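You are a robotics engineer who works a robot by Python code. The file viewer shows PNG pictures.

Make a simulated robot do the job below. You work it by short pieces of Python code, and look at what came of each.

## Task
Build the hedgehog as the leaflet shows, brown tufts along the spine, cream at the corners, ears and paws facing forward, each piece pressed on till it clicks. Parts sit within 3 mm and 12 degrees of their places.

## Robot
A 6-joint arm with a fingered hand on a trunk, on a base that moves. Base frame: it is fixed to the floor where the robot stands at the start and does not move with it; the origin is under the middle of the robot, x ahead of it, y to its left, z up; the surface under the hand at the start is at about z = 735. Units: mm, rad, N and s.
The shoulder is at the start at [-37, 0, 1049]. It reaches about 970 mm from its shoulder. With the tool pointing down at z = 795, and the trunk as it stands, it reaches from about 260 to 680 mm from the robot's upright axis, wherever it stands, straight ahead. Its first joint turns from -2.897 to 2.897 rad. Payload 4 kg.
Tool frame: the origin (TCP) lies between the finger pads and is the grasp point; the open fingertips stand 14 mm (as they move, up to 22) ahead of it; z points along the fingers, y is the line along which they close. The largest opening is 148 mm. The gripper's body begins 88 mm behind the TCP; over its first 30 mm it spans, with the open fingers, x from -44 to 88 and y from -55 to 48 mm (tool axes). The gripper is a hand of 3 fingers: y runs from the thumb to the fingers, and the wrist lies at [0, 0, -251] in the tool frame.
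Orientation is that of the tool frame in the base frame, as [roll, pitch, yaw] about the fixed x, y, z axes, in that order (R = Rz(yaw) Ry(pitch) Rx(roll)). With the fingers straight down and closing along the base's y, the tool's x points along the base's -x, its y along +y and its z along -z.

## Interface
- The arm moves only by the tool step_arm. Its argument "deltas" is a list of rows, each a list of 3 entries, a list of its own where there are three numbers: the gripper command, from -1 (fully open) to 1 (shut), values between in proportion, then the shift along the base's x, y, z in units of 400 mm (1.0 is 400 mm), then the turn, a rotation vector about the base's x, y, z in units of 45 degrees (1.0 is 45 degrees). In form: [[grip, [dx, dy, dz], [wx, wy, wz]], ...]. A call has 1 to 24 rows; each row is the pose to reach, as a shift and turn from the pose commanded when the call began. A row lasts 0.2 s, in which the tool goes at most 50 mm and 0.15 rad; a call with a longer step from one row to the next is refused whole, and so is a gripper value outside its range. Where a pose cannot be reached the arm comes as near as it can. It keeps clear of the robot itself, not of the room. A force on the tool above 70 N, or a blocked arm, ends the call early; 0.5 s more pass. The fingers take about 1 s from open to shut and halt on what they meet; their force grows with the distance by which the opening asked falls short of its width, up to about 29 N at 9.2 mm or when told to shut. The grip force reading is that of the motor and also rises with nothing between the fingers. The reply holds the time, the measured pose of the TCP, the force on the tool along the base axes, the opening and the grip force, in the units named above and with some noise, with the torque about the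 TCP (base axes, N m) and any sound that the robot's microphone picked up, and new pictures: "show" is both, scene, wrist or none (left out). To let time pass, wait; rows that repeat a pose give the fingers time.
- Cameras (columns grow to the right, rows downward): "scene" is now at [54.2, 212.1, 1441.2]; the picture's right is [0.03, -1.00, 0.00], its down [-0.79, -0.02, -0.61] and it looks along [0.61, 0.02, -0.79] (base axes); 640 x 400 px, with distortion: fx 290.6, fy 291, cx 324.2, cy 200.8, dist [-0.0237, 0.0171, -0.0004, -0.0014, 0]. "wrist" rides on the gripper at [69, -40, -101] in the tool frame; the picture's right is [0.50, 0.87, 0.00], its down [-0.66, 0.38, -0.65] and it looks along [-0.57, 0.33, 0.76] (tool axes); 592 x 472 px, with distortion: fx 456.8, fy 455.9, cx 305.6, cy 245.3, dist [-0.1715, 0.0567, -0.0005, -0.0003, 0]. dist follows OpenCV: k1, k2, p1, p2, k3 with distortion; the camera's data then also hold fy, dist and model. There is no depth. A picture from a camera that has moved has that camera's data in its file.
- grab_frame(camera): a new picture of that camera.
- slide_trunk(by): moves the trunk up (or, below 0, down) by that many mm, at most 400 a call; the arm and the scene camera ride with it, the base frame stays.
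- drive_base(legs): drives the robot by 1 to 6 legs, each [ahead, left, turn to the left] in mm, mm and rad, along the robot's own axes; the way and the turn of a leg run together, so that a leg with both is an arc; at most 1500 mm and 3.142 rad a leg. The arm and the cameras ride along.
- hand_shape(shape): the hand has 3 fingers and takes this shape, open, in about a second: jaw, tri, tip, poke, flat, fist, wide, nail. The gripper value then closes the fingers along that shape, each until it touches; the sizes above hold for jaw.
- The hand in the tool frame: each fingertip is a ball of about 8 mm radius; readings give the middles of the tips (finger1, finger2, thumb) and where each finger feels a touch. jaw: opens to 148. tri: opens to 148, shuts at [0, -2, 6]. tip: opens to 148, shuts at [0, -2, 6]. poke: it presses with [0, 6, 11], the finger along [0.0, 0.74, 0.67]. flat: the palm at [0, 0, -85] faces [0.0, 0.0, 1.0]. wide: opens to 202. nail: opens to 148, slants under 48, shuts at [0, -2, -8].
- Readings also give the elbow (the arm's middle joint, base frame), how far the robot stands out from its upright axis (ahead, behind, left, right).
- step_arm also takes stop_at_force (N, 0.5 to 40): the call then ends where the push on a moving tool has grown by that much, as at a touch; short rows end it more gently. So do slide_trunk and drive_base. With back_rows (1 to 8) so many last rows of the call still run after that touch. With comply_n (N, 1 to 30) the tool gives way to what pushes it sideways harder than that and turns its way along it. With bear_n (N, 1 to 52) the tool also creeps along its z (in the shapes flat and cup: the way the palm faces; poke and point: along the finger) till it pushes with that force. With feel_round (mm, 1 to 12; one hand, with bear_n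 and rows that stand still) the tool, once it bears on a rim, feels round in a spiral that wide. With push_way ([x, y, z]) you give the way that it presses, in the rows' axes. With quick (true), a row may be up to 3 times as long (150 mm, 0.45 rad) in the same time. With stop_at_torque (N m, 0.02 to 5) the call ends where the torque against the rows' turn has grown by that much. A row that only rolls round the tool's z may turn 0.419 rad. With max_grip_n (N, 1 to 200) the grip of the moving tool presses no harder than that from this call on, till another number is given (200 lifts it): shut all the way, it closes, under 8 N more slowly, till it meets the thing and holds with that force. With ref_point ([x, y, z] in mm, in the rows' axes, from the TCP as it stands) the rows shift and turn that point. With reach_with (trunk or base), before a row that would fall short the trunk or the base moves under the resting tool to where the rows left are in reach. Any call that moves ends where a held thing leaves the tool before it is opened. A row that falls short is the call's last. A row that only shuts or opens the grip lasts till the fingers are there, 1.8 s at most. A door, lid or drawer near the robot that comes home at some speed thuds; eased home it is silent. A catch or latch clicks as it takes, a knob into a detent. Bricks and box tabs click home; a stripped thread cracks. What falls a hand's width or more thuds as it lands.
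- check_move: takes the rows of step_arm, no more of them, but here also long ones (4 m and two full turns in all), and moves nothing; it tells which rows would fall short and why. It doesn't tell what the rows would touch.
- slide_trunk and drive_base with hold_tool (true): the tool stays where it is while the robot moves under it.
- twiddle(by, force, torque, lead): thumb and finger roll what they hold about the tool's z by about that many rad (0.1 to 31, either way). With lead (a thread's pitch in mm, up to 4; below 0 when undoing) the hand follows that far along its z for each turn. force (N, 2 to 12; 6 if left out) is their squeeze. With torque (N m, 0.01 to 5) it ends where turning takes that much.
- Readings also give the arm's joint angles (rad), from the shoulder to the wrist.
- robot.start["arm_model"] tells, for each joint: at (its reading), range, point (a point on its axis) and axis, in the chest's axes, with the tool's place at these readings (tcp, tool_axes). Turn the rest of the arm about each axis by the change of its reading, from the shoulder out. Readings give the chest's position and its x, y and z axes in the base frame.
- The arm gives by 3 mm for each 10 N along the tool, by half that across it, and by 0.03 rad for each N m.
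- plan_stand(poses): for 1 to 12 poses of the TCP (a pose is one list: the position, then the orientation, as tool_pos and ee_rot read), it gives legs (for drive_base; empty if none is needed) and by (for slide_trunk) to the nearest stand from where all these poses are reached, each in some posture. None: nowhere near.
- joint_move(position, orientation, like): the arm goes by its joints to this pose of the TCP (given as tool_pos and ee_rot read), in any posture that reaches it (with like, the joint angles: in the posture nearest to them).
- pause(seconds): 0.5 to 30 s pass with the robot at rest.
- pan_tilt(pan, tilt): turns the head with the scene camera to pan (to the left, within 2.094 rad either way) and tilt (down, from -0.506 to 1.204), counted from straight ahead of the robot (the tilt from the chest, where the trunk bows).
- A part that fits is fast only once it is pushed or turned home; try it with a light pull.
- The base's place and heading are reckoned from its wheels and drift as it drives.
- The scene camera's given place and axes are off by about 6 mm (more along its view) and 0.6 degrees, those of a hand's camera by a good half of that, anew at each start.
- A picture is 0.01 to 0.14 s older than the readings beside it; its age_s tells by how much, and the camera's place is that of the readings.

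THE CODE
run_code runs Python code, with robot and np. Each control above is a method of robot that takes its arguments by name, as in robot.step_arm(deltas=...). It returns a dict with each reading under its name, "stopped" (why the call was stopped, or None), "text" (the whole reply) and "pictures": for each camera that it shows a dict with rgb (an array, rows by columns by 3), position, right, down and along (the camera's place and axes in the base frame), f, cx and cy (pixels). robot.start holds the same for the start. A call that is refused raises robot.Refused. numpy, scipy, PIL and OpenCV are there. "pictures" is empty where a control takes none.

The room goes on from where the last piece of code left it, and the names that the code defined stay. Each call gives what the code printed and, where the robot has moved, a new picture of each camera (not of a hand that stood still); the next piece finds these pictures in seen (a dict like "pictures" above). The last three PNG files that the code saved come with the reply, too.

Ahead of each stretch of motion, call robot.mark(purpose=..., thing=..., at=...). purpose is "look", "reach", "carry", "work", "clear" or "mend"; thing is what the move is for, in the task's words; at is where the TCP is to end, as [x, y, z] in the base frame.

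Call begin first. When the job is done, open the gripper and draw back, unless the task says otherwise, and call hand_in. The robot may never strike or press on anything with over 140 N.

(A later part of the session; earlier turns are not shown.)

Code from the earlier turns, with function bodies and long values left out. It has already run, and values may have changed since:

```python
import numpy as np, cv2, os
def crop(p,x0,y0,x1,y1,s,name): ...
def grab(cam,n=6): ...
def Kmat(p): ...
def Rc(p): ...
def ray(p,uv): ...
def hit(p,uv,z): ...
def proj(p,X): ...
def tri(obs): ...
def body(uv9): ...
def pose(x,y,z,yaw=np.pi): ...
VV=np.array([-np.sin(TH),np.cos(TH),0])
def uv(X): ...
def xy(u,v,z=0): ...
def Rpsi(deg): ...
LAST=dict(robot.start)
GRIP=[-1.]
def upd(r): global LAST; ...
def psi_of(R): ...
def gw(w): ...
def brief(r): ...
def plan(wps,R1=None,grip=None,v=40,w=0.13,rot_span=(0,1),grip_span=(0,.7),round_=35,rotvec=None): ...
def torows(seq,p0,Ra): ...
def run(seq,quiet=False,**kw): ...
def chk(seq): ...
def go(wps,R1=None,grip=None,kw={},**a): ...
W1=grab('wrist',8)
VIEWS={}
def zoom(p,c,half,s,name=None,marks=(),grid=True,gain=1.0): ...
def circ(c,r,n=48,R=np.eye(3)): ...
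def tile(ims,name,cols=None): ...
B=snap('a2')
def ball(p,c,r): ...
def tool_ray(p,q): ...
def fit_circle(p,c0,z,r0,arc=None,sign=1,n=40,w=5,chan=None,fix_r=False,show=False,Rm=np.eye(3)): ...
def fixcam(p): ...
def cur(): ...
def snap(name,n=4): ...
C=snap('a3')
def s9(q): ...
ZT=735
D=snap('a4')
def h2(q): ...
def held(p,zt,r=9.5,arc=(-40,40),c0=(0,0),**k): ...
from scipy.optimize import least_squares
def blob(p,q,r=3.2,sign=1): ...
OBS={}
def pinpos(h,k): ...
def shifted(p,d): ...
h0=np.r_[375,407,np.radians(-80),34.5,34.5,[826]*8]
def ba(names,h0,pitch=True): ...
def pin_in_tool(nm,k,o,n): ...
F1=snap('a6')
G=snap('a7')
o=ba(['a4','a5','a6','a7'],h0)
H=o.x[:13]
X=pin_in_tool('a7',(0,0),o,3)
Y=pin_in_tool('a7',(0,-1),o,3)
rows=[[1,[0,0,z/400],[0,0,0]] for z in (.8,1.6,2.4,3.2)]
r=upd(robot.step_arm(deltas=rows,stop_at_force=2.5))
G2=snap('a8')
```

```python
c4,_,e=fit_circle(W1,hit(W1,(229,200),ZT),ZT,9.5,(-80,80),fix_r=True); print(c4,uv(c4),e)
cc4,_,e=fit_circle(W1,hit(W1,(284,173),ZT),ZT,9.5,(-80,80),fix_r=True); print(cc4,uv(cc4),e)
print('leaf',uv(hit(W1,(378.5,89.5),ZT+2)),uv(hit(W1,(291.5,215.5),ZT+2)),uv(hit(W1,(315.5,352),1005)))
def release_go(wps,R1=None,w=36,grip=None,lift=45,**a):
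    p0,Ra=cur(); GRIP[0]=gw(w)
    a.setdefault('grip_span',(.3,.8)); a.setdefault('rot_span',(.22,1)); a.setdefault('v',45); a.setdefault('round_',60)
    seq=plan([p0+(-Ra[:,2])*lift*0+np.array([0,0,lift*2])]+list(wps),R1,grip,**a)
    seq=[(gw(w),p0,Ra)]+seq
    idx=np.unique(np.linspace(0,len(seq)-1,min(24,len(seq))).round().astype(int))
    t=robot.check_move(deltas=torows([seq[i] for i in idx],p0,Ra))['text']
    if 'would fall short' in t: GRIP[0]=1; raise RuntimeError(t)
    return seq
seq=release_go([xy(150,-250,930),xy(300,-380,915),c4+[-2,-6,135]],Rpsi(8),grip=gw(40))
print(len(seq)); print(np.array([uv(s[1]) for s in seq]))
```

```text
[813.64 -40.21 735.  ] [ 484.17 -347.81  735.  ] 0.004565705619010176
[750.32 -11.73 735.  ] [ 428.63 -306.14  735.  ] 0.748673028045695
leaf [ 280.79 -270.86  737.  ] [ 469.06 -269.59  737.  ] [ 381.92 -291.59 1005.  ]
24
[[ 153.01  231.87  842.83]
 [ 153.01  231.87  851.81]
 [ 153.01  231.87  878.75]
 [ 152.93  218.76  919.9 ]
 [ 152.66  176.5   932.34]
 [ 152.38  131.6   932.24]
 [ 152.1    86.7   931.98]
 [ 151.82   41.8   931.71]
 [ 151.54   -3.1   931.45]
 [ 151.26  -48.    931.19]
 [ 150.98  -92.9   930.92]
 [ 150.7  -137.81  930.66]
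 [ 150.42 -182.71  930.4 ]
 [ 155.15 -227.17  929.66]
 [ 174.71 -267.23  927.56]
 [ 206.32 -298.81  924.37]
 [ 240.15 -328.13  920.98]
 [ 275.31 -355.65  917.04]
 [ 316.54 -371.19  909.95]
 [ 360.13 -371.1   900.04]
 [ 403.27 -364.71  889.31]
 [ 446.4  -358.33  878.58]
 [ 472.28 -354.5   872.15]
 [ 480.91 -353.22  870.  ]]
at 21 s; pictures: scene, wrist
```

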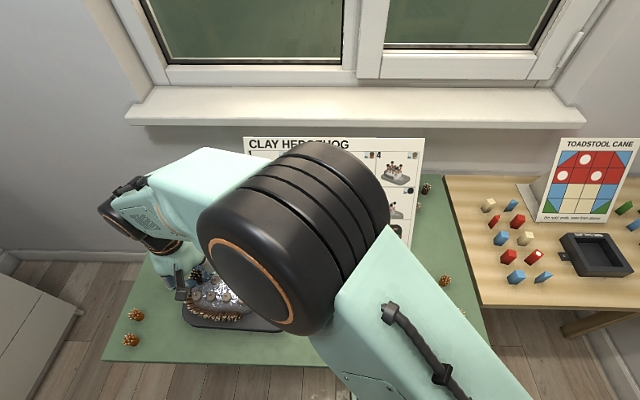

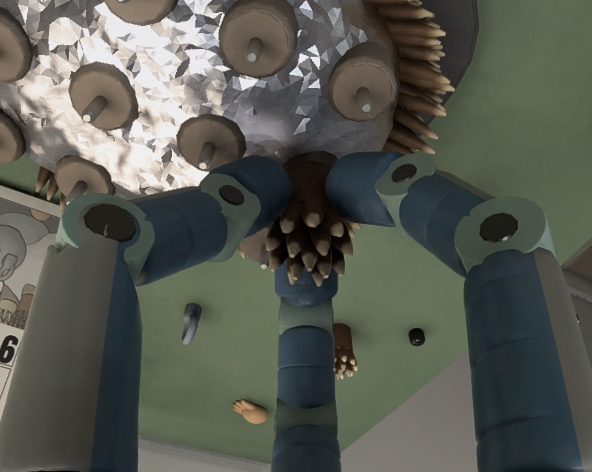

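```python
robot.mark(purpose='reach',thing='brown tuft',at=[814,-40,757])
seq=release_go([xy(150,-250,925),xy(300,-385,900),c4+[-1,-4,90]],Rpsi(8),grip=gw(40))
r=run(seq)
P=snap('b1'); zoom(P,(306,150),100,6,'a.png',gain=1.3)
```

```text
28.2 | [812.3, -43.0, 826.4] | wrist_for [0.1, 0.3, 0.3] | moment [0.02, 0.03, -0.02] | gripper_w 40.2 | finger_fo 0.1 | fingertip [[23.7, 12.5, 5.6], [-23.9, 14.6, 6.1], [-0.4, -28.0, 5.7]] | joint ang [0.117, 0.883, 0.0, 0.977, 0.019, 1.101, -1.618] | psi 8.2 z [ 0.003 -0.004 -1.   ]
   >> None ["joints allow a turn about the tool's z of: [4.538, -1.396]", 'stops so far: 1']
at 28 s; pictures: scene, wrist, a.png
```

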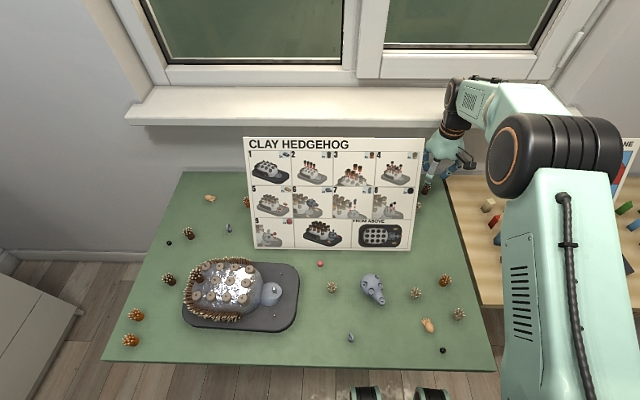

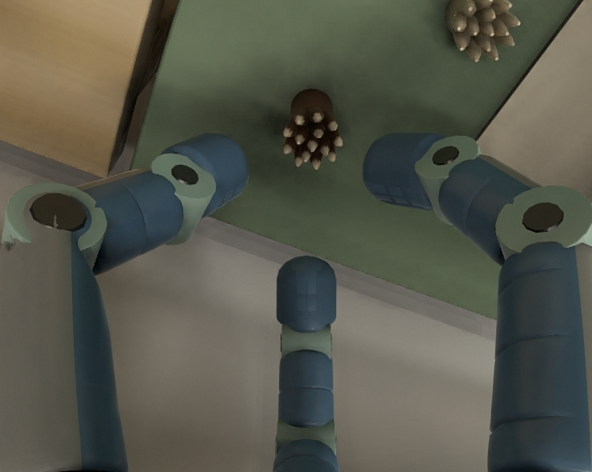

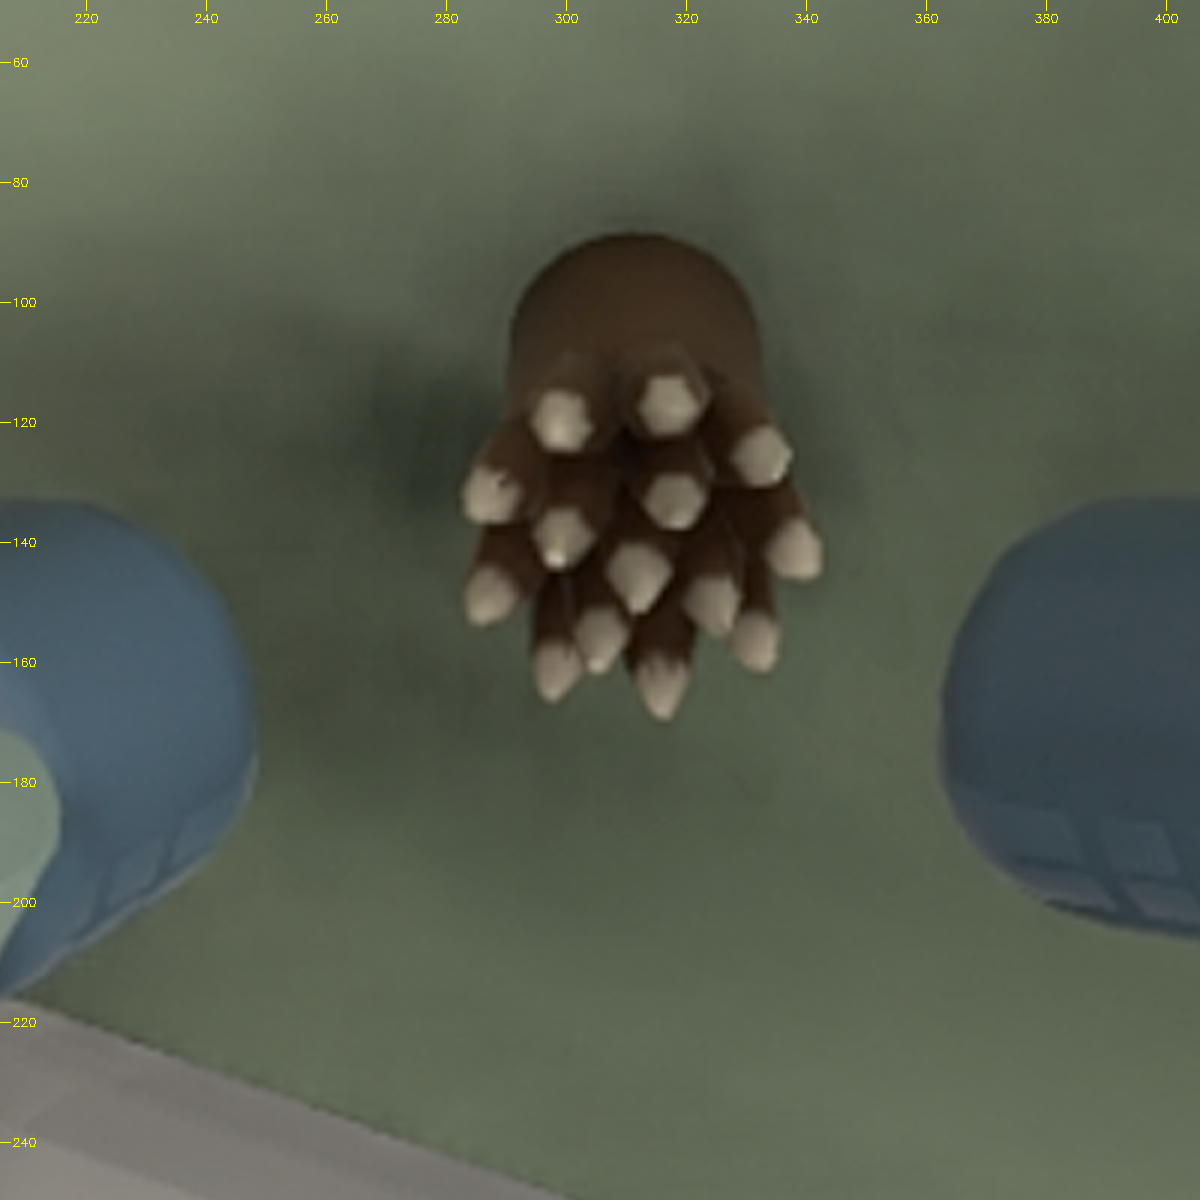

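```python
S2=grab('scene',4)
c,rr,e=fit_circle(P,hit(P,(311.5,108),ZT),ZT,9.5,(-85,85)); print(c,rr,e,uv(c))
cc4,rr,e=fit_circle(P,hit(P,(467,12),ZT),ZT,9.5,(60,130),fix_r=True); print(cc4,uv(cc4),rr,e)
print('leaf base',uv(hit(P,(477.5,137),ZT+2)),uv(hit(P,(579,5),ZT+2)))
el=np.array(LAST['elbow']); wr=P['tcp']+[0,0,251]; print(uv(el),uv(wr))
off=np.array([4,-7,0])
mk=[proj(S2,wr+off+(el-wr)*t+VV*s) for t in (0,.1,.2,.3,.5) for s in(0,40)]+[proj(S2,circ(P['tcp']+off+[0,0,h],45)) for h in(100,)]
zoom(S2,(470,130),70,8,'a.png',marks=[np.vstack(mk[:-1]),mk[-1]])
```

```text
[814.95 -38.62 735.  ] 9.409268697944004 0.09259122270470457 [ 485.8  -346.54  735.  ]
[740.23 -15.62 735.  ] [ 417.94 -307.71  735.  ] 9.5 0.9519624699182064
leaf base [ 462.84 -271.03  737.  ] [ 394.28 -270.43  737.  ]
[ 157.89 -309.54 1197.3 ] [ 482.34 -350.46 1077.13]
at 28 s; pictures: a.png
```

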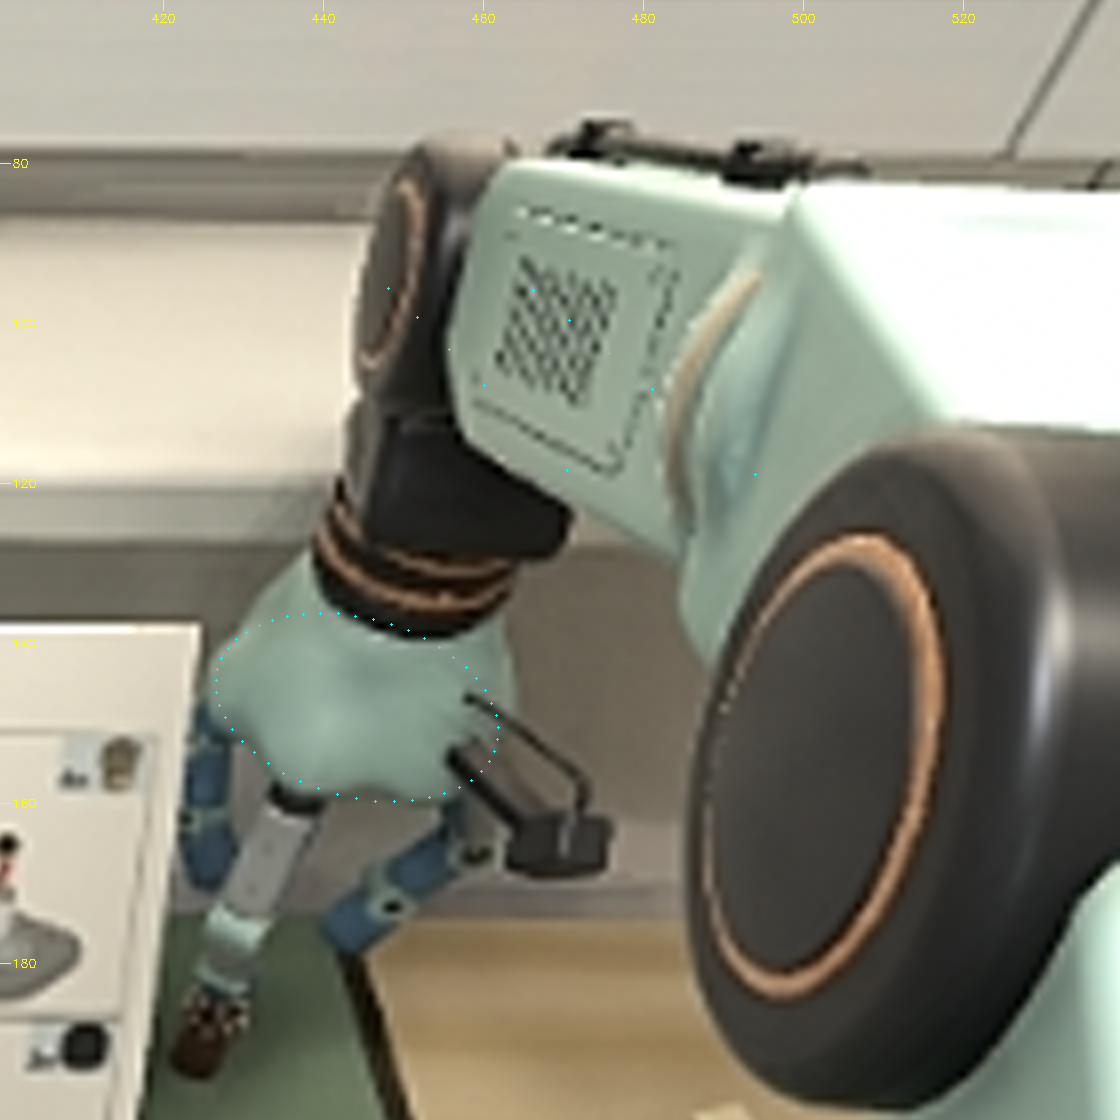

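```python
def pick(g,R1=None,force=18,v=25,via=(),**k):
    seq=plan(list(via)+[g],R1,None,v=v,**k); seq+=[seq[-1],(1,seq[-1][1],seq[-1][2])]
    r=run(seq,max_grip_n=force); return r
def hover_pt(k,below,gap=5,ht=(-.7,.7),R=None):
    X=pinpos(H,k); R=Rpsi(8) if R is None else R
    return X+[0,0,gap]-R@np.array([ht[0],ht[1],below])
g=np.array([c[0],c[1],ZT+22])
r=pick(g,Rpsi(8))
P2=snap('b2'); below=P2['tcp'][2]-ZT; print(below,held(P2,below))
if r['gripper_width']>13 and len(r.get('touch',[]))==3:
    t=hover_pt((1,0),below)
    robot.mark(purpose='carry',thing='brown tuft',at=list(t-[0,0,15]))
    p0,_=cur()
    r=go([p0+[0,-4,80],xy(300,-385,880),xy(150,-250,905),[t[0],t[1],915],t],Rpsi(8),None,v=46,round_=55)
    Q=snap('b3')
    zoom(Q,(306,150),150,4,'a.png',gain=1.3,marks=[np.vstack([proj(Q,circ(pinpos(H,(i,j)),1.5,12)) for i in range(4) for j in(-1,0,1)])])
```

```text
31.2 | [814.4, -39.2, 757.7] | wrist_for [0.4, -1.4, -0.2] | moment [0.0, 0.01, 0.0] | gripper_w 14.3 | finger_fo 12.5 | fingertip [[12.7, 8.5, 5.7], [-13.3, 7.1, 4.8], [0.8, -14.2, 6.2]] | joint ang [0.108, 1.004, 0.0, 0.937, 0.016, 1.028, -1.6] | psi 7.8 z [-0.004 -0.007 -1.   ]
   >> None ['mean force: [0.11, -0.03, 0.16]', 'touch: [[8.6, 5.2, 6.7], [-8.2, 5.3, 4.6], [-0.1, -9.0, 5.8]]', "joints allow a turn about the tool's z of: [4.538, -1.396]", 'the wrist leant on something, up to 15 N', 'stops so far: 1']
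22.583733337359718 (array([-1.18,  1.16, 22.58]), array([815.95, -38.17, 734.99]), np.float64(0.09878357110677422))
36.3 | [372.1, 423.1, 858.6] | wrist_for [0.1, -0.1, -0.3] | moment [0.02, 0.0, -0.01] | gripper_w 13.7 | finger_fo 12.0 | fingertip [[13.2, 6.7, 6.7], [-13.5, 7.2, 4.7], [0.8, -14.2, 6.2]] | joint ang [-0.974, 0.656, 0.0, 1.482, -0.187, 0.904, -0.414] | psi 8.2 z [ 0.001  0.007 -1.   ]
   >> None ['touch: [[8.5, 3.6, 5.7], [-9.2, 5.4, 4.9], [0.0, -9.9, 5.9]]', "joints allow a turn about the tool's z of: [3.316, -2.618]", 'stops so far: 1']
at 36 s; pictures: scene, wrist, a.png
```

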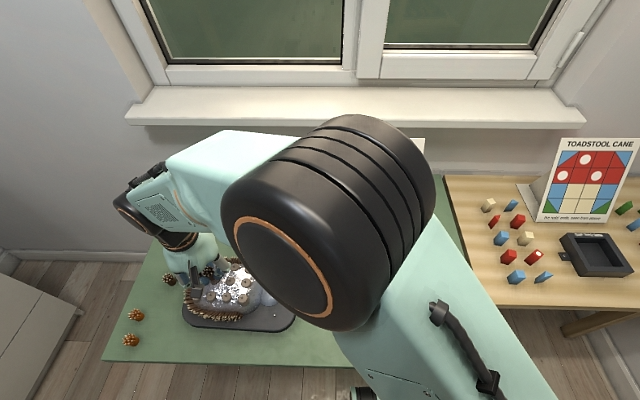

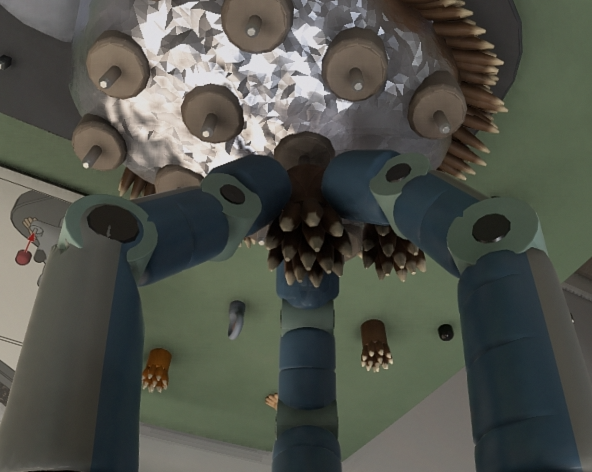

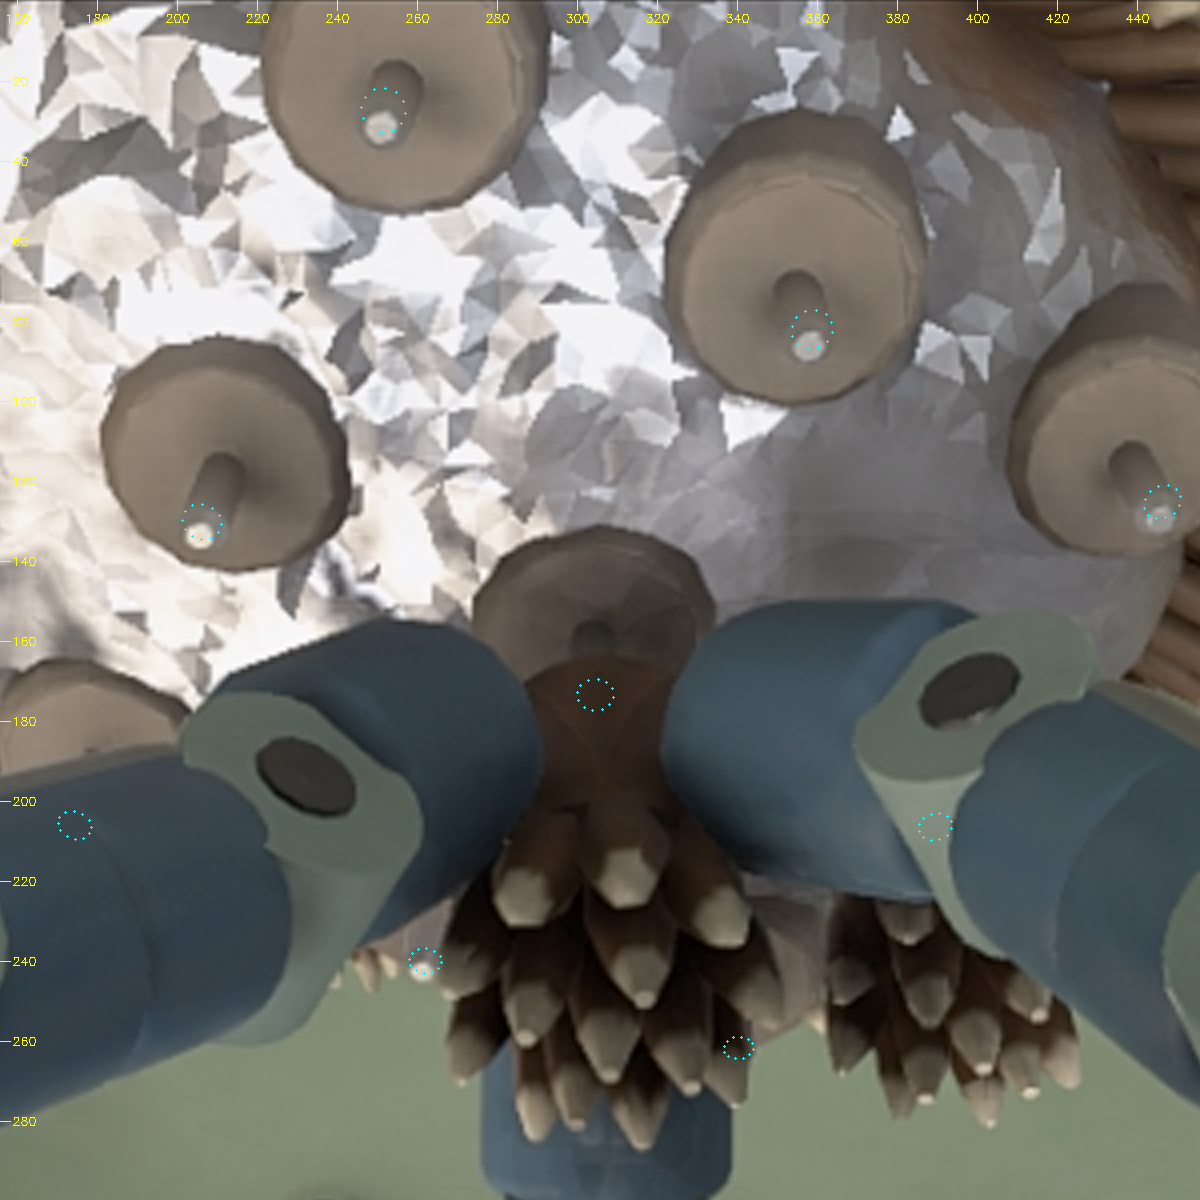

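```python
def find_pins(nm,guess,skip=()):
    p=VIEWS[nm]; OBS[nm]={k:blob(p,q,3.5) for k,q in guess.items()}
    tile([zoom(p,OBS[nm][k],12,6,marks=[circ([*OBS[nm][k],0],4,12)[:,:2]],grid=False) for k in OBS[nm]],'b.png',8)
find_pins('b3',{(2,-1):(251,31.5),(1,-1):(358,86),(0,-1):(445.5,129),(2,0):(205.7,133.5),(3,0):(104,85),(3,1):(86,165),(1,1):(261.5,242.5)})
del OBS['a7'][(1,0)]
NM=['a4','a5','a6','a7','b3']
o=ba(NM,h0); H=o.x[:13]; print(H,o.x[13:].reshape(-1,6),np.sqrt(np.mean(o.fun**2)))
X=pin_in_tool('b3',(1,0),o,4); ht,hc,e=held(Q,below,c0=(-1.2,1.2)); print(X,ht,hc,e,X-hc)
zoom(P2,(296,236),290,2,'a.png',grid=False)
```

```text
[374.03 405.74  -1.39  34.    34.   828.61 831.85 831.88 828.4  825.08 829.98 829.89 825.09] [[ 0.41 -0.29  0.43 -0.   -0.    0.  ]
 [-0.54 -0.98 -0.32 -0.    0.   -0.  ]
 [ 0.47  0.72  0.68 -0.   -0.    0.  ]
 [ 0.19  1.15 -0.38  0.    0.   -0.  ]
 [-0.83 -0.24 -0.31 -0.   -0.    0.  ]] 0.606316738989909
[371.74 422.7  832.17] [-2.09  1.46 22.58] [373.29 425.11 835.42] 0.09824503141984914 [-1.55 -2.41 -3.26]
at 36 s; pictures: b.png, a.png
```

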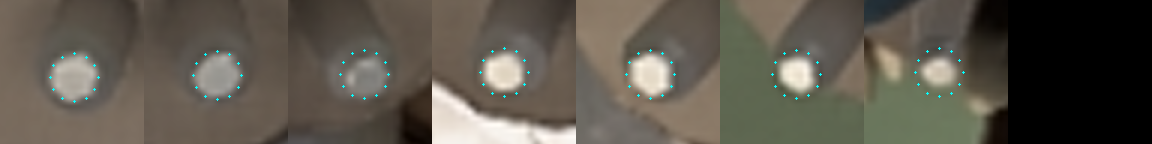

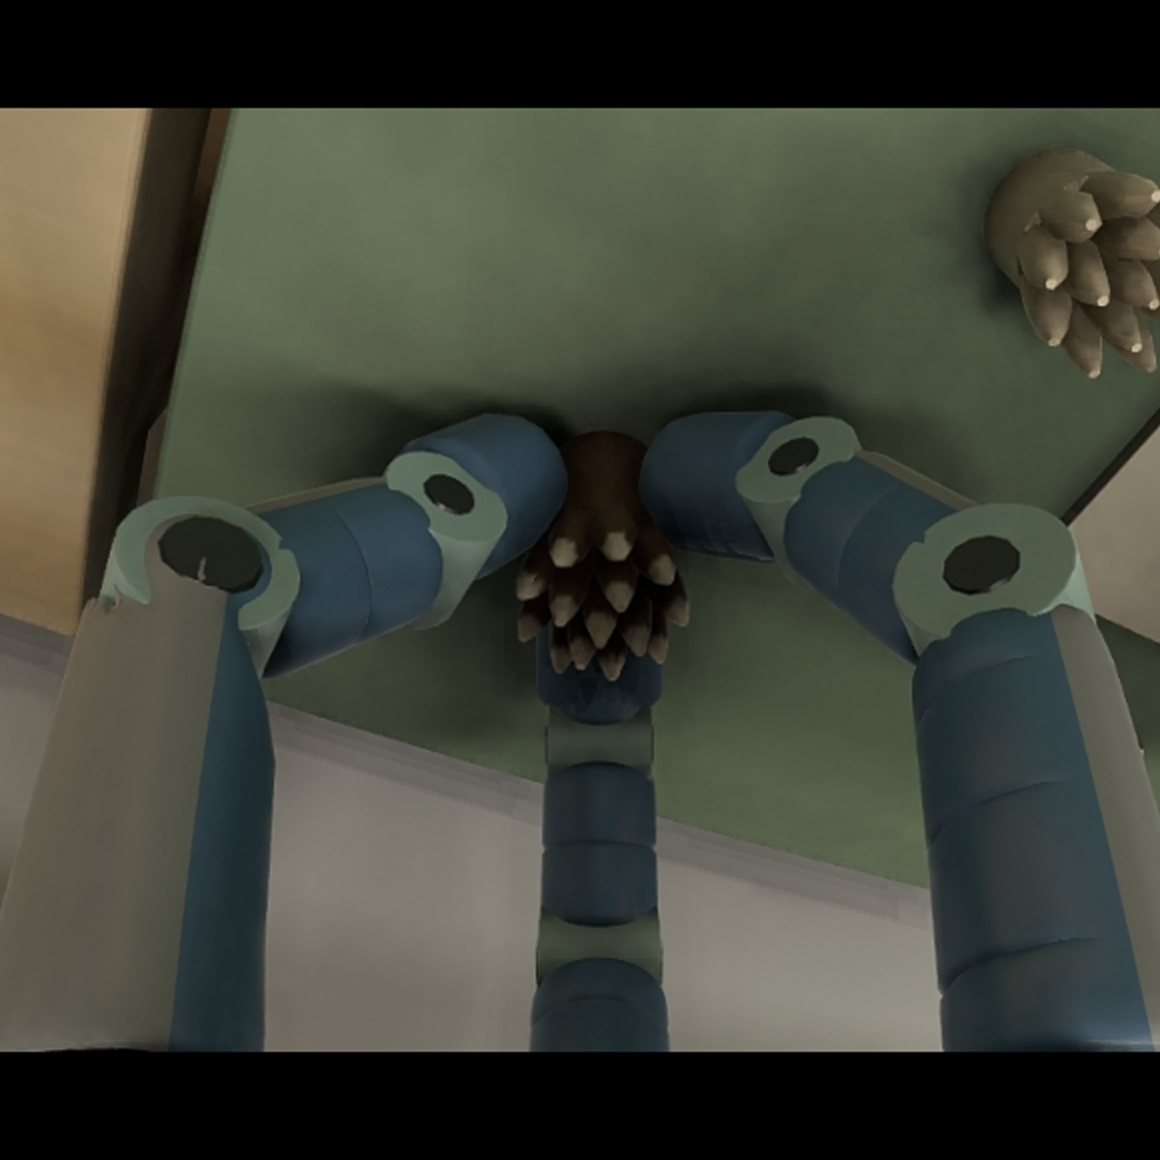

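```python
print('leaf edge at grasp',[uv(hit(P2,((x+.5)/2-.5+6,(y+.5)/2-.5-54),ZT+2)) for x,y in((1070,526),(1157,425),(1155,642))])
def press(d,depth=10,f=6,extra=5,g=1):
    """d: offset from the part's foot to the pin's top"""
    gap=-d[2]; zs=[gap*.1,gap*.45]+list(np.arange(gap*.45+2.8,gap+depth+extra,2.8))+[gap+depth+extra]
    rows=[[g,[d[0]*min(1,.8+.2*i)/400,d[1]*min(1,.8+.2*i)/400,-z/400],[0,0,0]] for i,z in enumerate(zs)]
    z0=cur()[0][2]; r=upd(robot.step_arm(deltas=rows,stop_at_force=f)); brief(r); print('sank past pin top',z0-r['tool_pos'][2]-gap); return r
def pull(f=2.5,g=1):
    z0=LAST['tool_pos'][2]
    r=upd(robot.step_arm(deltas=[[g,[0,0,z/400],[0,0,0]] for z in (1,2,3,4)],stop_at_force=f)); print('pull:',r['stopped'] and r['stopped'][:60],'rose',round(r['tool_pos'][2]-z0,1),r['wrist_force'],[l for l in r['text'].split('\n') if 'heard' in l or 'lean' in l]); return r
robot.mark(purpose='work',thing='brown tuft',at=[371,422,844])
r=press(X-hc)
if 'snap' in r['text']: pull()
Q2=snap('b4'); zoom(Q2,(306,150),100,5,'a.png',gain=1.5)
```

```text
leaf edge at grasp [array([ 458.88, -270.79,  737.  ]), array([ 436.92, -271.55,  737.  ]), array([ 472.01, -233.93,  737.  ])]
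38.5 | [369.1, 419.7, 845.7] | wrist_for [-0.3, -0.3, 0.0] | moment [-0.03, 0.04, 0.01] | gripper_w 14.4 | finger_fo 18.1 | fingertip [[11.9, 7.2, 5.9], [-13.5, 7.2, 4.7], [0.3, -13.9, 4.5]] | joint ang [-0.972, 0.667, 0.0, 1.503, -0.19, 0.873, -0.408] | psi 8.3 z [-0.001  0.008 -1.   ]
   >> stopped in row 8: the force on the tool changed by as much as was asked; the commanded pose now lies on the row's line, as far along as the tool got ['touch: [[8.5, 5.3, 5.7], [-8.8, 5.3, 5.1], [-0.1, -8.7, 4.5]]', "joints allow a turn about the tool's z of: [3.316, -2.618]", 'heard: snap', 'stops so far: 1', "stopped in row 8: the force on the tool changed by as much as was asked; the commanded pose now lies on the row's line, as far along as the tool got"]
sank past pin top 9.036968004988807
pull: stopped in row 3: the force on the tool changed by as much a rose 0.0 [-1.1, 0.2, -0.6] []
at 40 s; pictures: scene, wrist, a.png
```

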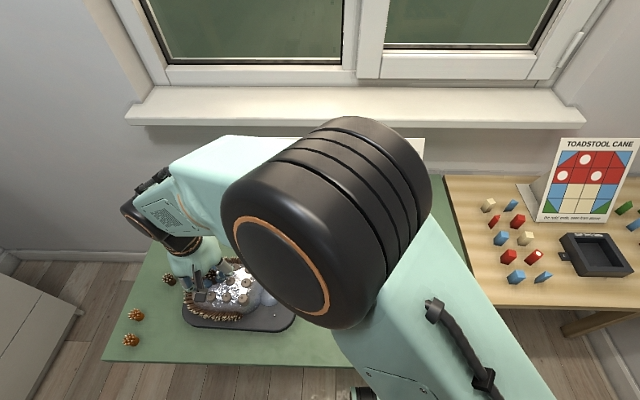

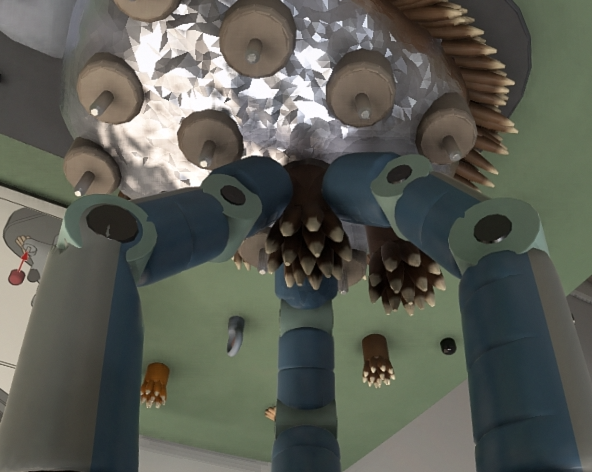

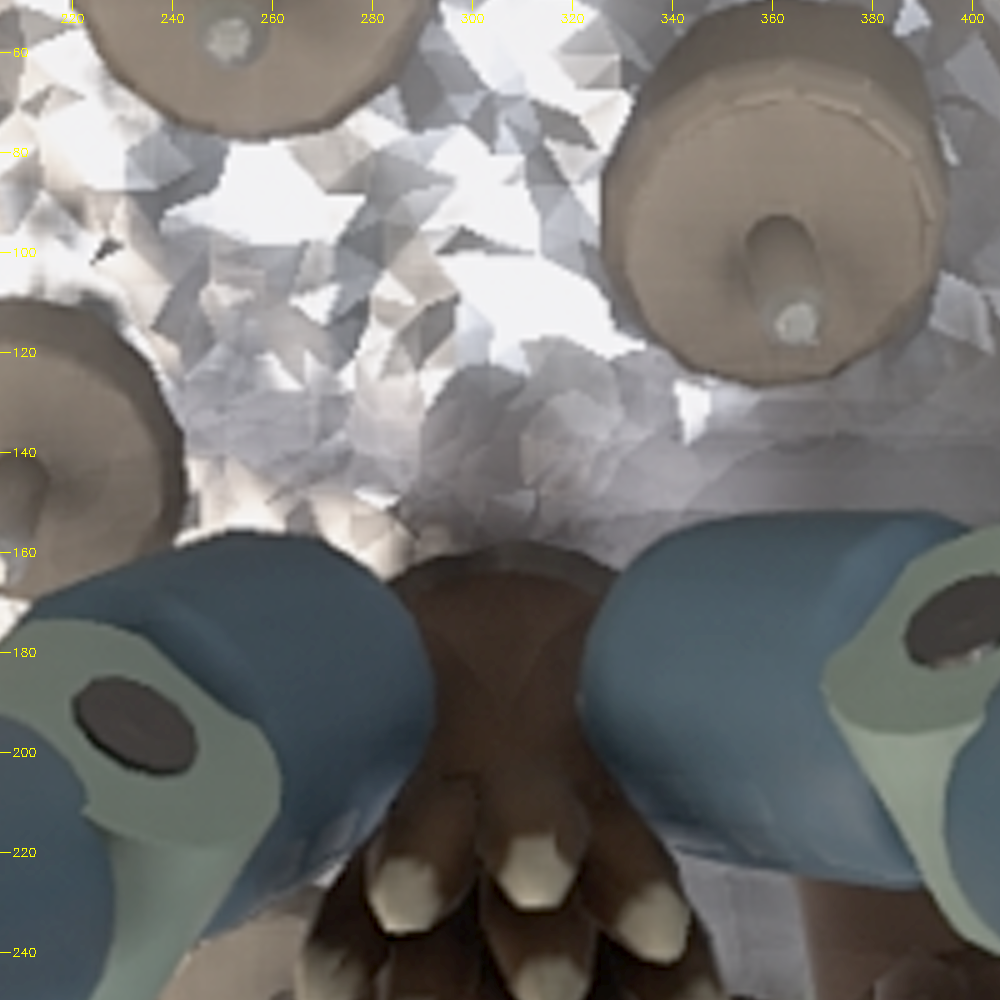

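```python
robot.mark(purpose='clear',thing='brown tuft',at=list(xy(160,250,915)))
seq=release_go([xy(160,250,915)],Rpsi(8),grip=gw(40),lift=33,v=35,round_=30)
r=run(seq)
T1=snap('b5')
robot.mark(purpose='reach',thing='brown tuft',at=list(xy(160,250,915)))
r=upd(robot.drive_base(legs=[[-42,365,0]],hold_tool=True)); print(r['text'])
T2=snap('c0'); S3=grab('scene',6)
tile([T1['rgb'],T2['rgb']],'a.png')
```

```text
42.0 | [365.9, 472.3, 914.9] | wrist_for [0.3, 0.3, -0.5] | moment [0.0, -0.03, 0.0] | gripper_w 38.5 | finger_fo 0.1 | fingertip [[24.2, 14.4, 6.1], [-23.7, 14.0, 5.5], [1.1, -27.5, 6.1]] | joint ang [-1.028, 0.709, 0.0, 1.21, -0.173, 1.134, -0.393] | psi 7.8 z [ 0.001 -0.002 -1.   ]
   >> None ["joints allow a turn about the tool's z of: [3.316, -2.618]", 'stops so far: 1']
clock: 49.7
tool_pos: [364.1, 468.5, 915.7]
ee_rot: [3.142, 0.003, -3.001]
wrist_force: [0.4, -0.7, 0.7]
moment: [0.0, 0.0, 0.02]
gripper_width: 38.5
finger_force: 0.1
shape: tip
fingertips: [[24.2, 14.4, 6.1], [-23.7, 14.0, 5.5], [1.1, -27.5, 6.1]]
joint angles: [-0.415, 0.147, 0.0, 2.079, -0.108, 0.752, -0.998]
elbow: [157.4, 296.5, 1393.4]
trunk travel left (down, up): [-200.0, 117.0]
robot x, y, heading: [62.2, 235.7, 0.229]
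stands out: [413.0, 309.0, 333.0, 260.0]
chest position: [-5.1, 222.7, 1054.8]
chest axes: [[0.9583, 0.2228, -0.1789], [-0.2265, 0.974, -0.0003], [0.1742, 0.0408, 0.9839]]
head pan, tilt: [0.028, 0.918]
stops so far: 1
at 50 s; pictures: scene, wrist, a.png
```

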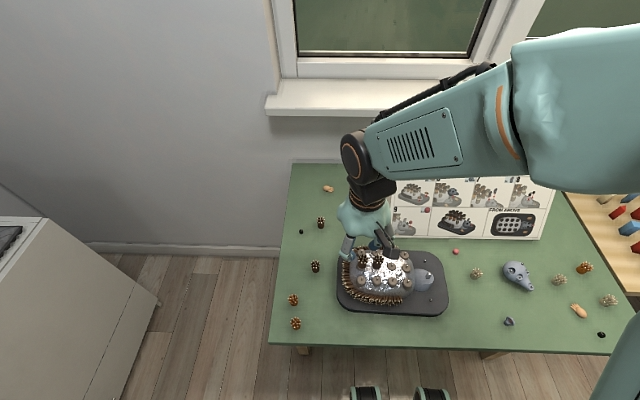

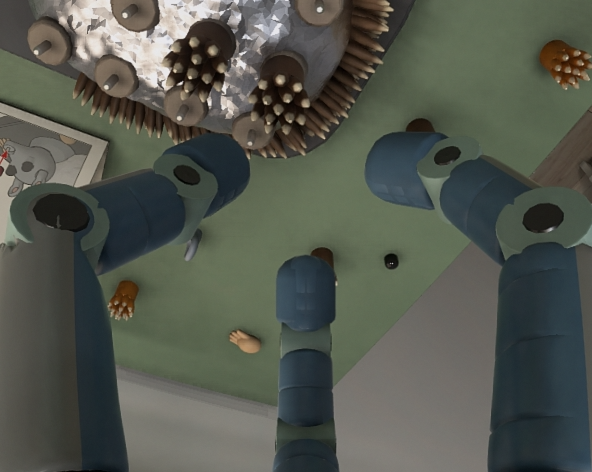

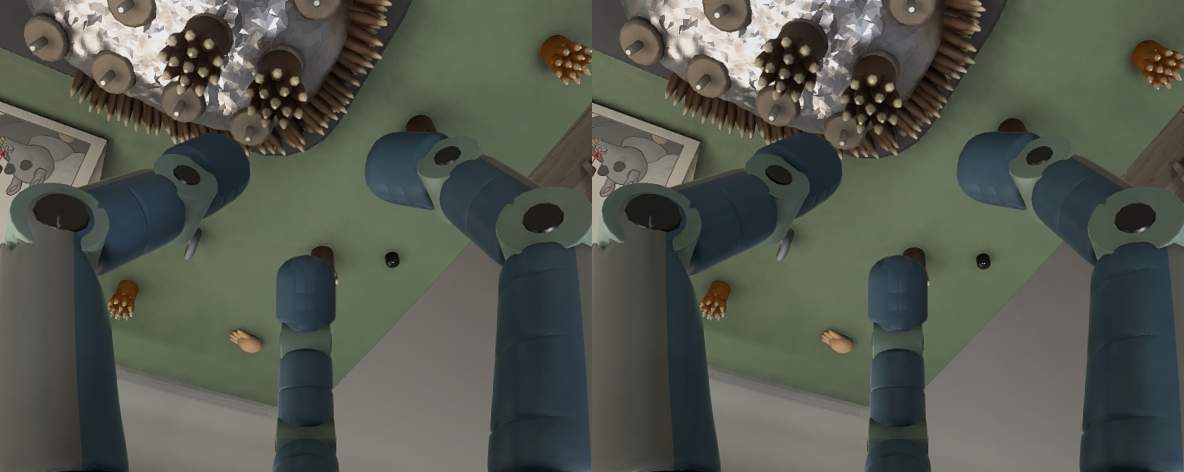

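```python
find_pins('c0',{(3,1):(36,52),(2,1):(104,85),(1,1):(179,117),(0,1):(251,144),(2,0):(125.5,15),(0,-1):(319.5,10)})
def relocate(names):
    global H
    def res(x):
        h=H.copy(); h[:3]=x[:3]; h[5:]+=x[3]; out=[x[3]/1.5]
        for n,nm in enumerate(names):
            d=x[4+6*n:10+6*n]; q=shifted(VIEWS[nm],d); ks=list(OBS[nm])
            out+=list(((proj(q,[pinpos(h,k) for k in ks])-np.array([OBS[nm][k] for k in ks]))/.25).ravel())+list(d[:3]/.6)+list(d[3:]/.002)
        return np.array(out)
    o=least_squares(res,np.r_[H[:3],0,np.zeros(6*len(names))],x_scale=np.r_[1,1,.01,1,np.tile([1,1,1,.01,.01,.01],len(names))],loss='soft_l1')
    H=H.copy(); H[:3]=o.x[:3]; H[5:]+=o.x[3]; print('H',H[:2],np.degrees(H[2]),'dz',o.x[3],'rms',np.sqrt(np.mean(o.fun**2)))
H_R=H.copy(); relocate(['c0'])
def fit_view(nm):
    p=VIEWS[nm]; ks=list(OBS[nm]); Pk=[pinpos(H,k) for k in ks]; U=np.array([OBS[nm][k] for k in ks])
    def res(d): return np.r_[((proj(shifted(p,d),Pk)-U)/.25).ravel(),d[:2]/2,d[2]/1.0,d[3:5]/.002,d[5]/.005]
    o=least_squares(res,np.zeros(6),x_scale=[1,1,1,.01,.01,.01],loss='soft_l1'); q=shifted(p,o.x)
    print('view off',o.x[:3],np.degrees(o.x[3:]),'res px',np.abs(o.fun[:-6]).max()*.25)
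    return lambda X: p['position']+Rc(p)@(Rc(q).T@(np.array(X)-q['position']))
PART={}
def tuft_at(p,q,arc=(-80,80)):
    c,rr,e=fit_circle(p,hit(p,q,ZT),ZT,9.5,arc,fix_r=True); return c,e
for k,p,q in(('br2',T2,(419,131)),('br1',T2,(322,257)),('or1',T2,(557,57)),('or3',T2,(127,290))): c,e=tuft_at(p,q,(-45,45)); PART[k]=c; print(k,c,uv(c),e)
print('leaf corner',uv(hit(T2,(107,142),737)),uv(hit(T1,(107,141),737)),uv(hit(D,(163.5,174),737)))
sc={'br2':(316.5,268.5),'br1':(321,224.5),'or1':(294.5,301),'or2':(296.5,323.5),'or4':(581,269),'cr1':(475,274.5),'cr2':(556,281),'cr3':(605,301)}
for k,q in sc.items(): print(k,hit(S3,q,ZT))
crop(S3,260,150,640,360,4,'a.png')
```

```text
H [373.47 405.34] -79.50585367810808 dz 0.040485438064948705 rms 0.3358673700530649
br2 [363.67 566.15 735.  ] [178.06 342.45 735.  ] 0.0025659597842140353
br1 [493.63 586.97 735.  ] [309.43 334.27 735.  ] 0.09373666975114409
or1 [269.42 593.79 735.  ] [ 92.16 390.07 735.  ] 0.030995502382388258
or3 [633.39 473.87 735.  ] [421.   193.29 735.  ] 0.10148249273287271
leaf corner [276.87 149.92 737.  ] [277.11 151.6  737.  ] [276.11 150.5  737.  ]
br2 [368.97 555.92 735.  ]
br1 [502.85 579.81 735.  ]
or1 [274.09 584.85 735.  ]
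or2 [225.56 564.04 735.  ]
or4 [ 541.13 -115.56  735.  ]
cr1 [455.36 155.31 735.  ]
cr2 [489.   -45.01 735.  ]
cr3 [ 464.19 -148.75  735.  ]
at 50 s; pictures: b.png, a.png
```

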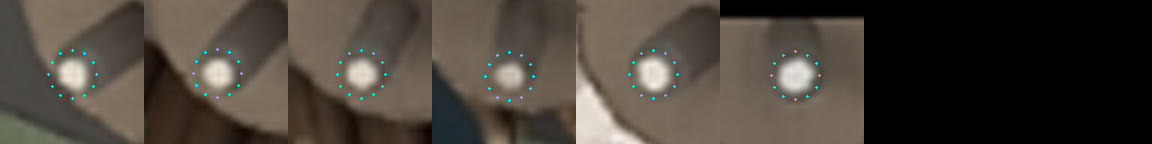

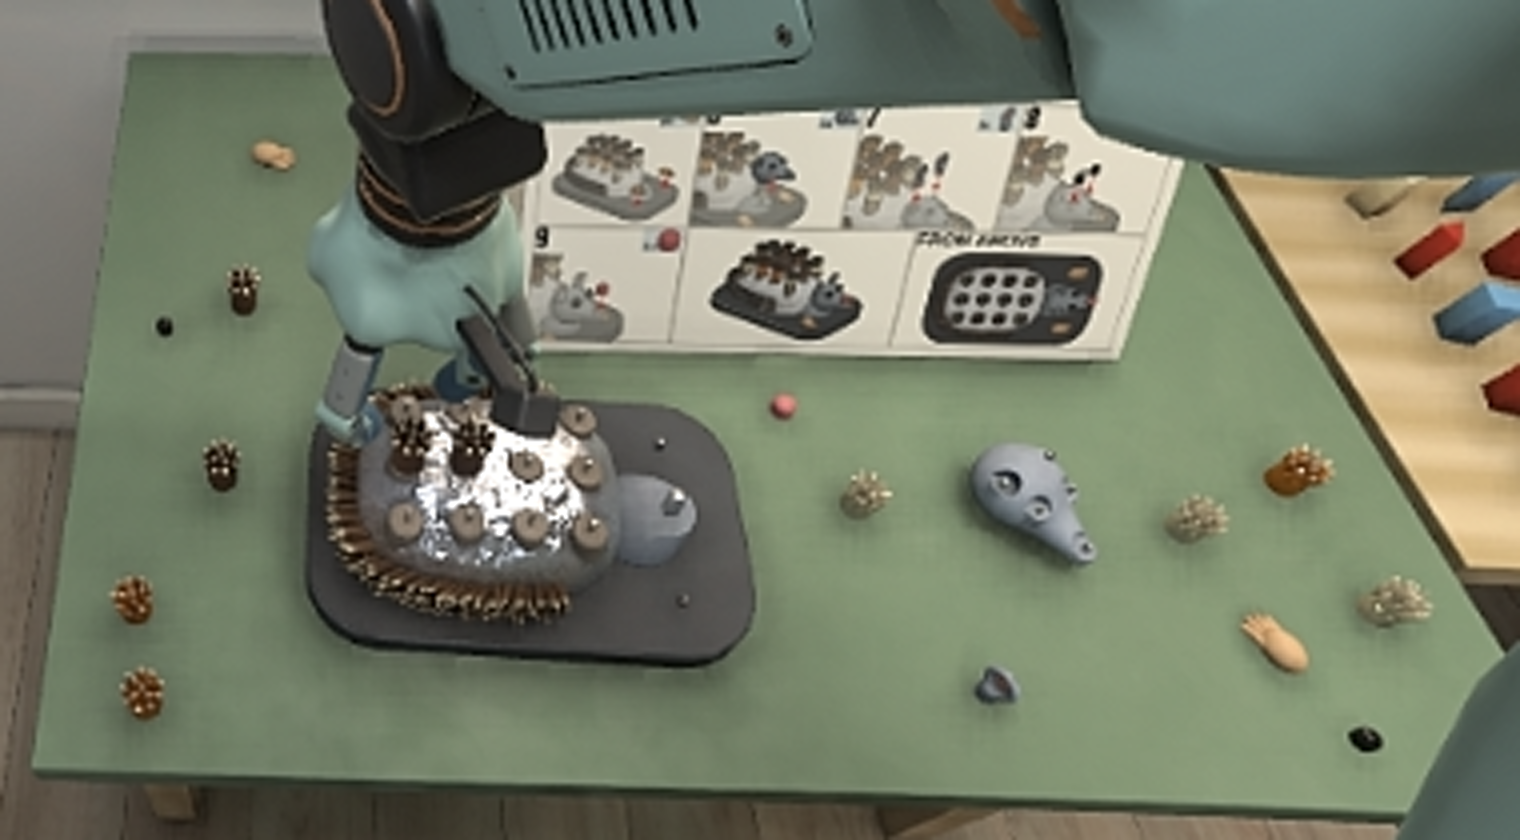

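```python
def joints_from(p,qs,hw):
    out=[]
    for az,q,h in qs:
        e=np.array([np.cos(np.radians(az)),np.sin(np.radians(az)),0]); n=np.cross([0,0,1],e)
        o,d=tool_ray(p,np.array(q,float)); sg=np.sign(o@n); t=(sg*h*hw-o@n)/(d@n); X=o+t*d; out.append((round(X@e,1),round(X[2],1)))
    return out
for hw in (.9,1,1.1):
  print(hw,'grip',joints_from(D,[(-90,(230,193),9),(-90,(110,222),10.5),(30,(402,172.5),9),(30,(496,227),10.5)],hw),'open44',joints_from(B,[(-90,(178.5,172.5),9),(-90,(50.5,211),10.5),(30,(455,153),9),(30,(552,217),10.5)],hw))
print('skirt',[hit(T2,q,z) for q in((347,113),(325,135),(300,152)) for z in(790,)],[hit(Q2,q,790) for q in((516,130),(497,185))])
print('skirt tri',tri([(F1,(444,69)),(G,(456,97))]))
# tuft profiles
def prof(p,c,q):
    out=[]
    for qq in q:
        d=ray(p,qq); o=p['position']; a=d[:2]/np.linalg.norm(d[:2]); t=((c[:2]-o[:2])@a)/np.linalg.norm(d[:2]); X=o+t*d; out.append((X[2]-c[2],np.linalg.norm(X[:2]-c[:2])))
    return np.array(out)
cr1,_=tuft_at(B,(215.5,249)); print('cr1',cr1,prof(C,cr1,[(191,378.5),(164.5,368.5),(220.5,376.5)]))
print('brown',prof(P,c4*0+[814.95,-38.62,735],[(312,151),(284,133),(341,144)]))
tile([zoom(T2,(124,300),30,8,gain=1.4),zoom(T2,(563,63),30,8,gain=1.4),zoom(D,(168,326),30,8,gain=1.4),zoom(Q2,(154,385),30,8,gain=1.4),zoom(Q2,(378,361),30,8,gain=1.4),zoom(C,(195,345),48,5,gain=1.3)],'a.png',3)
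```

```text
0.9 grip [(np.float64(25.3), np.float64(-12.3)), (np.float64(46.1), np.float64(-38.1)), (np.float64(31.2), np.float64(-7.8)), (np.float64(44.8), np.float64(-38.7))] open44 [(np.float64(38.0), np.float64(-13.2)), (np.float64(55.9), np.float64(-41.2)), (np.float64(44.3), np.float64(-9.6)), (np.float64(54.0), np.float64(-41.7))]
1 grip [(np.float64(25.5), np.float64(-13.6)), (np.float64(46.0), np.float64(-39.2)), (np.float64(31.4), np.float64(-9.2)), (np.float64(44.7), np.float64(-39.8))] open44 [(np.float64(38.1), np.float64(-14.5)), (np.float64(55.6), np.float64(-42.3)), (np.float64(44.2), np.float64(-10.9)), (np.float64(53.8), np.float64(-42.7))]
1.1 grip [(np.float64(25.7), np.float64(-14.9)), (np.float64(45.9), np.float64(-40.3)), (np.float64(31.5), np.float64(-10.6)), (np.float64(44.6), np.float64(-40.9))] open44 [(np.float64(38.1), np.float64(-15.8)), (np.float64(55.4), np.float64(-43.3)), (np.float64(44.2), np.float64(-12.2)), (np.float64(53.5), np.float64(-43.8))]
skirt [array([368.48, 499.95, 790.  ]), array([385.83, 499.14, 790.  ]), array([402.71, 494.91, 790.  ])] [array([315.41, 481.12, 790.  ]), array([336.28, 496.17, 790.  ])]
skirt tri (array([311.07, 456.94, 842.23]), [array([-0.9,  0.4]), array([ 1. , -0.4])])
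cr1 [442.47 170.12 735.  ] [[29.55  0.27]
 [27.79 10.73]
 [26.89 10.58]]
brown [[39.35  0.05]
 [26.91 11.09]
 [36.82 11.19]]
at 50 s; pictures: a.png
```

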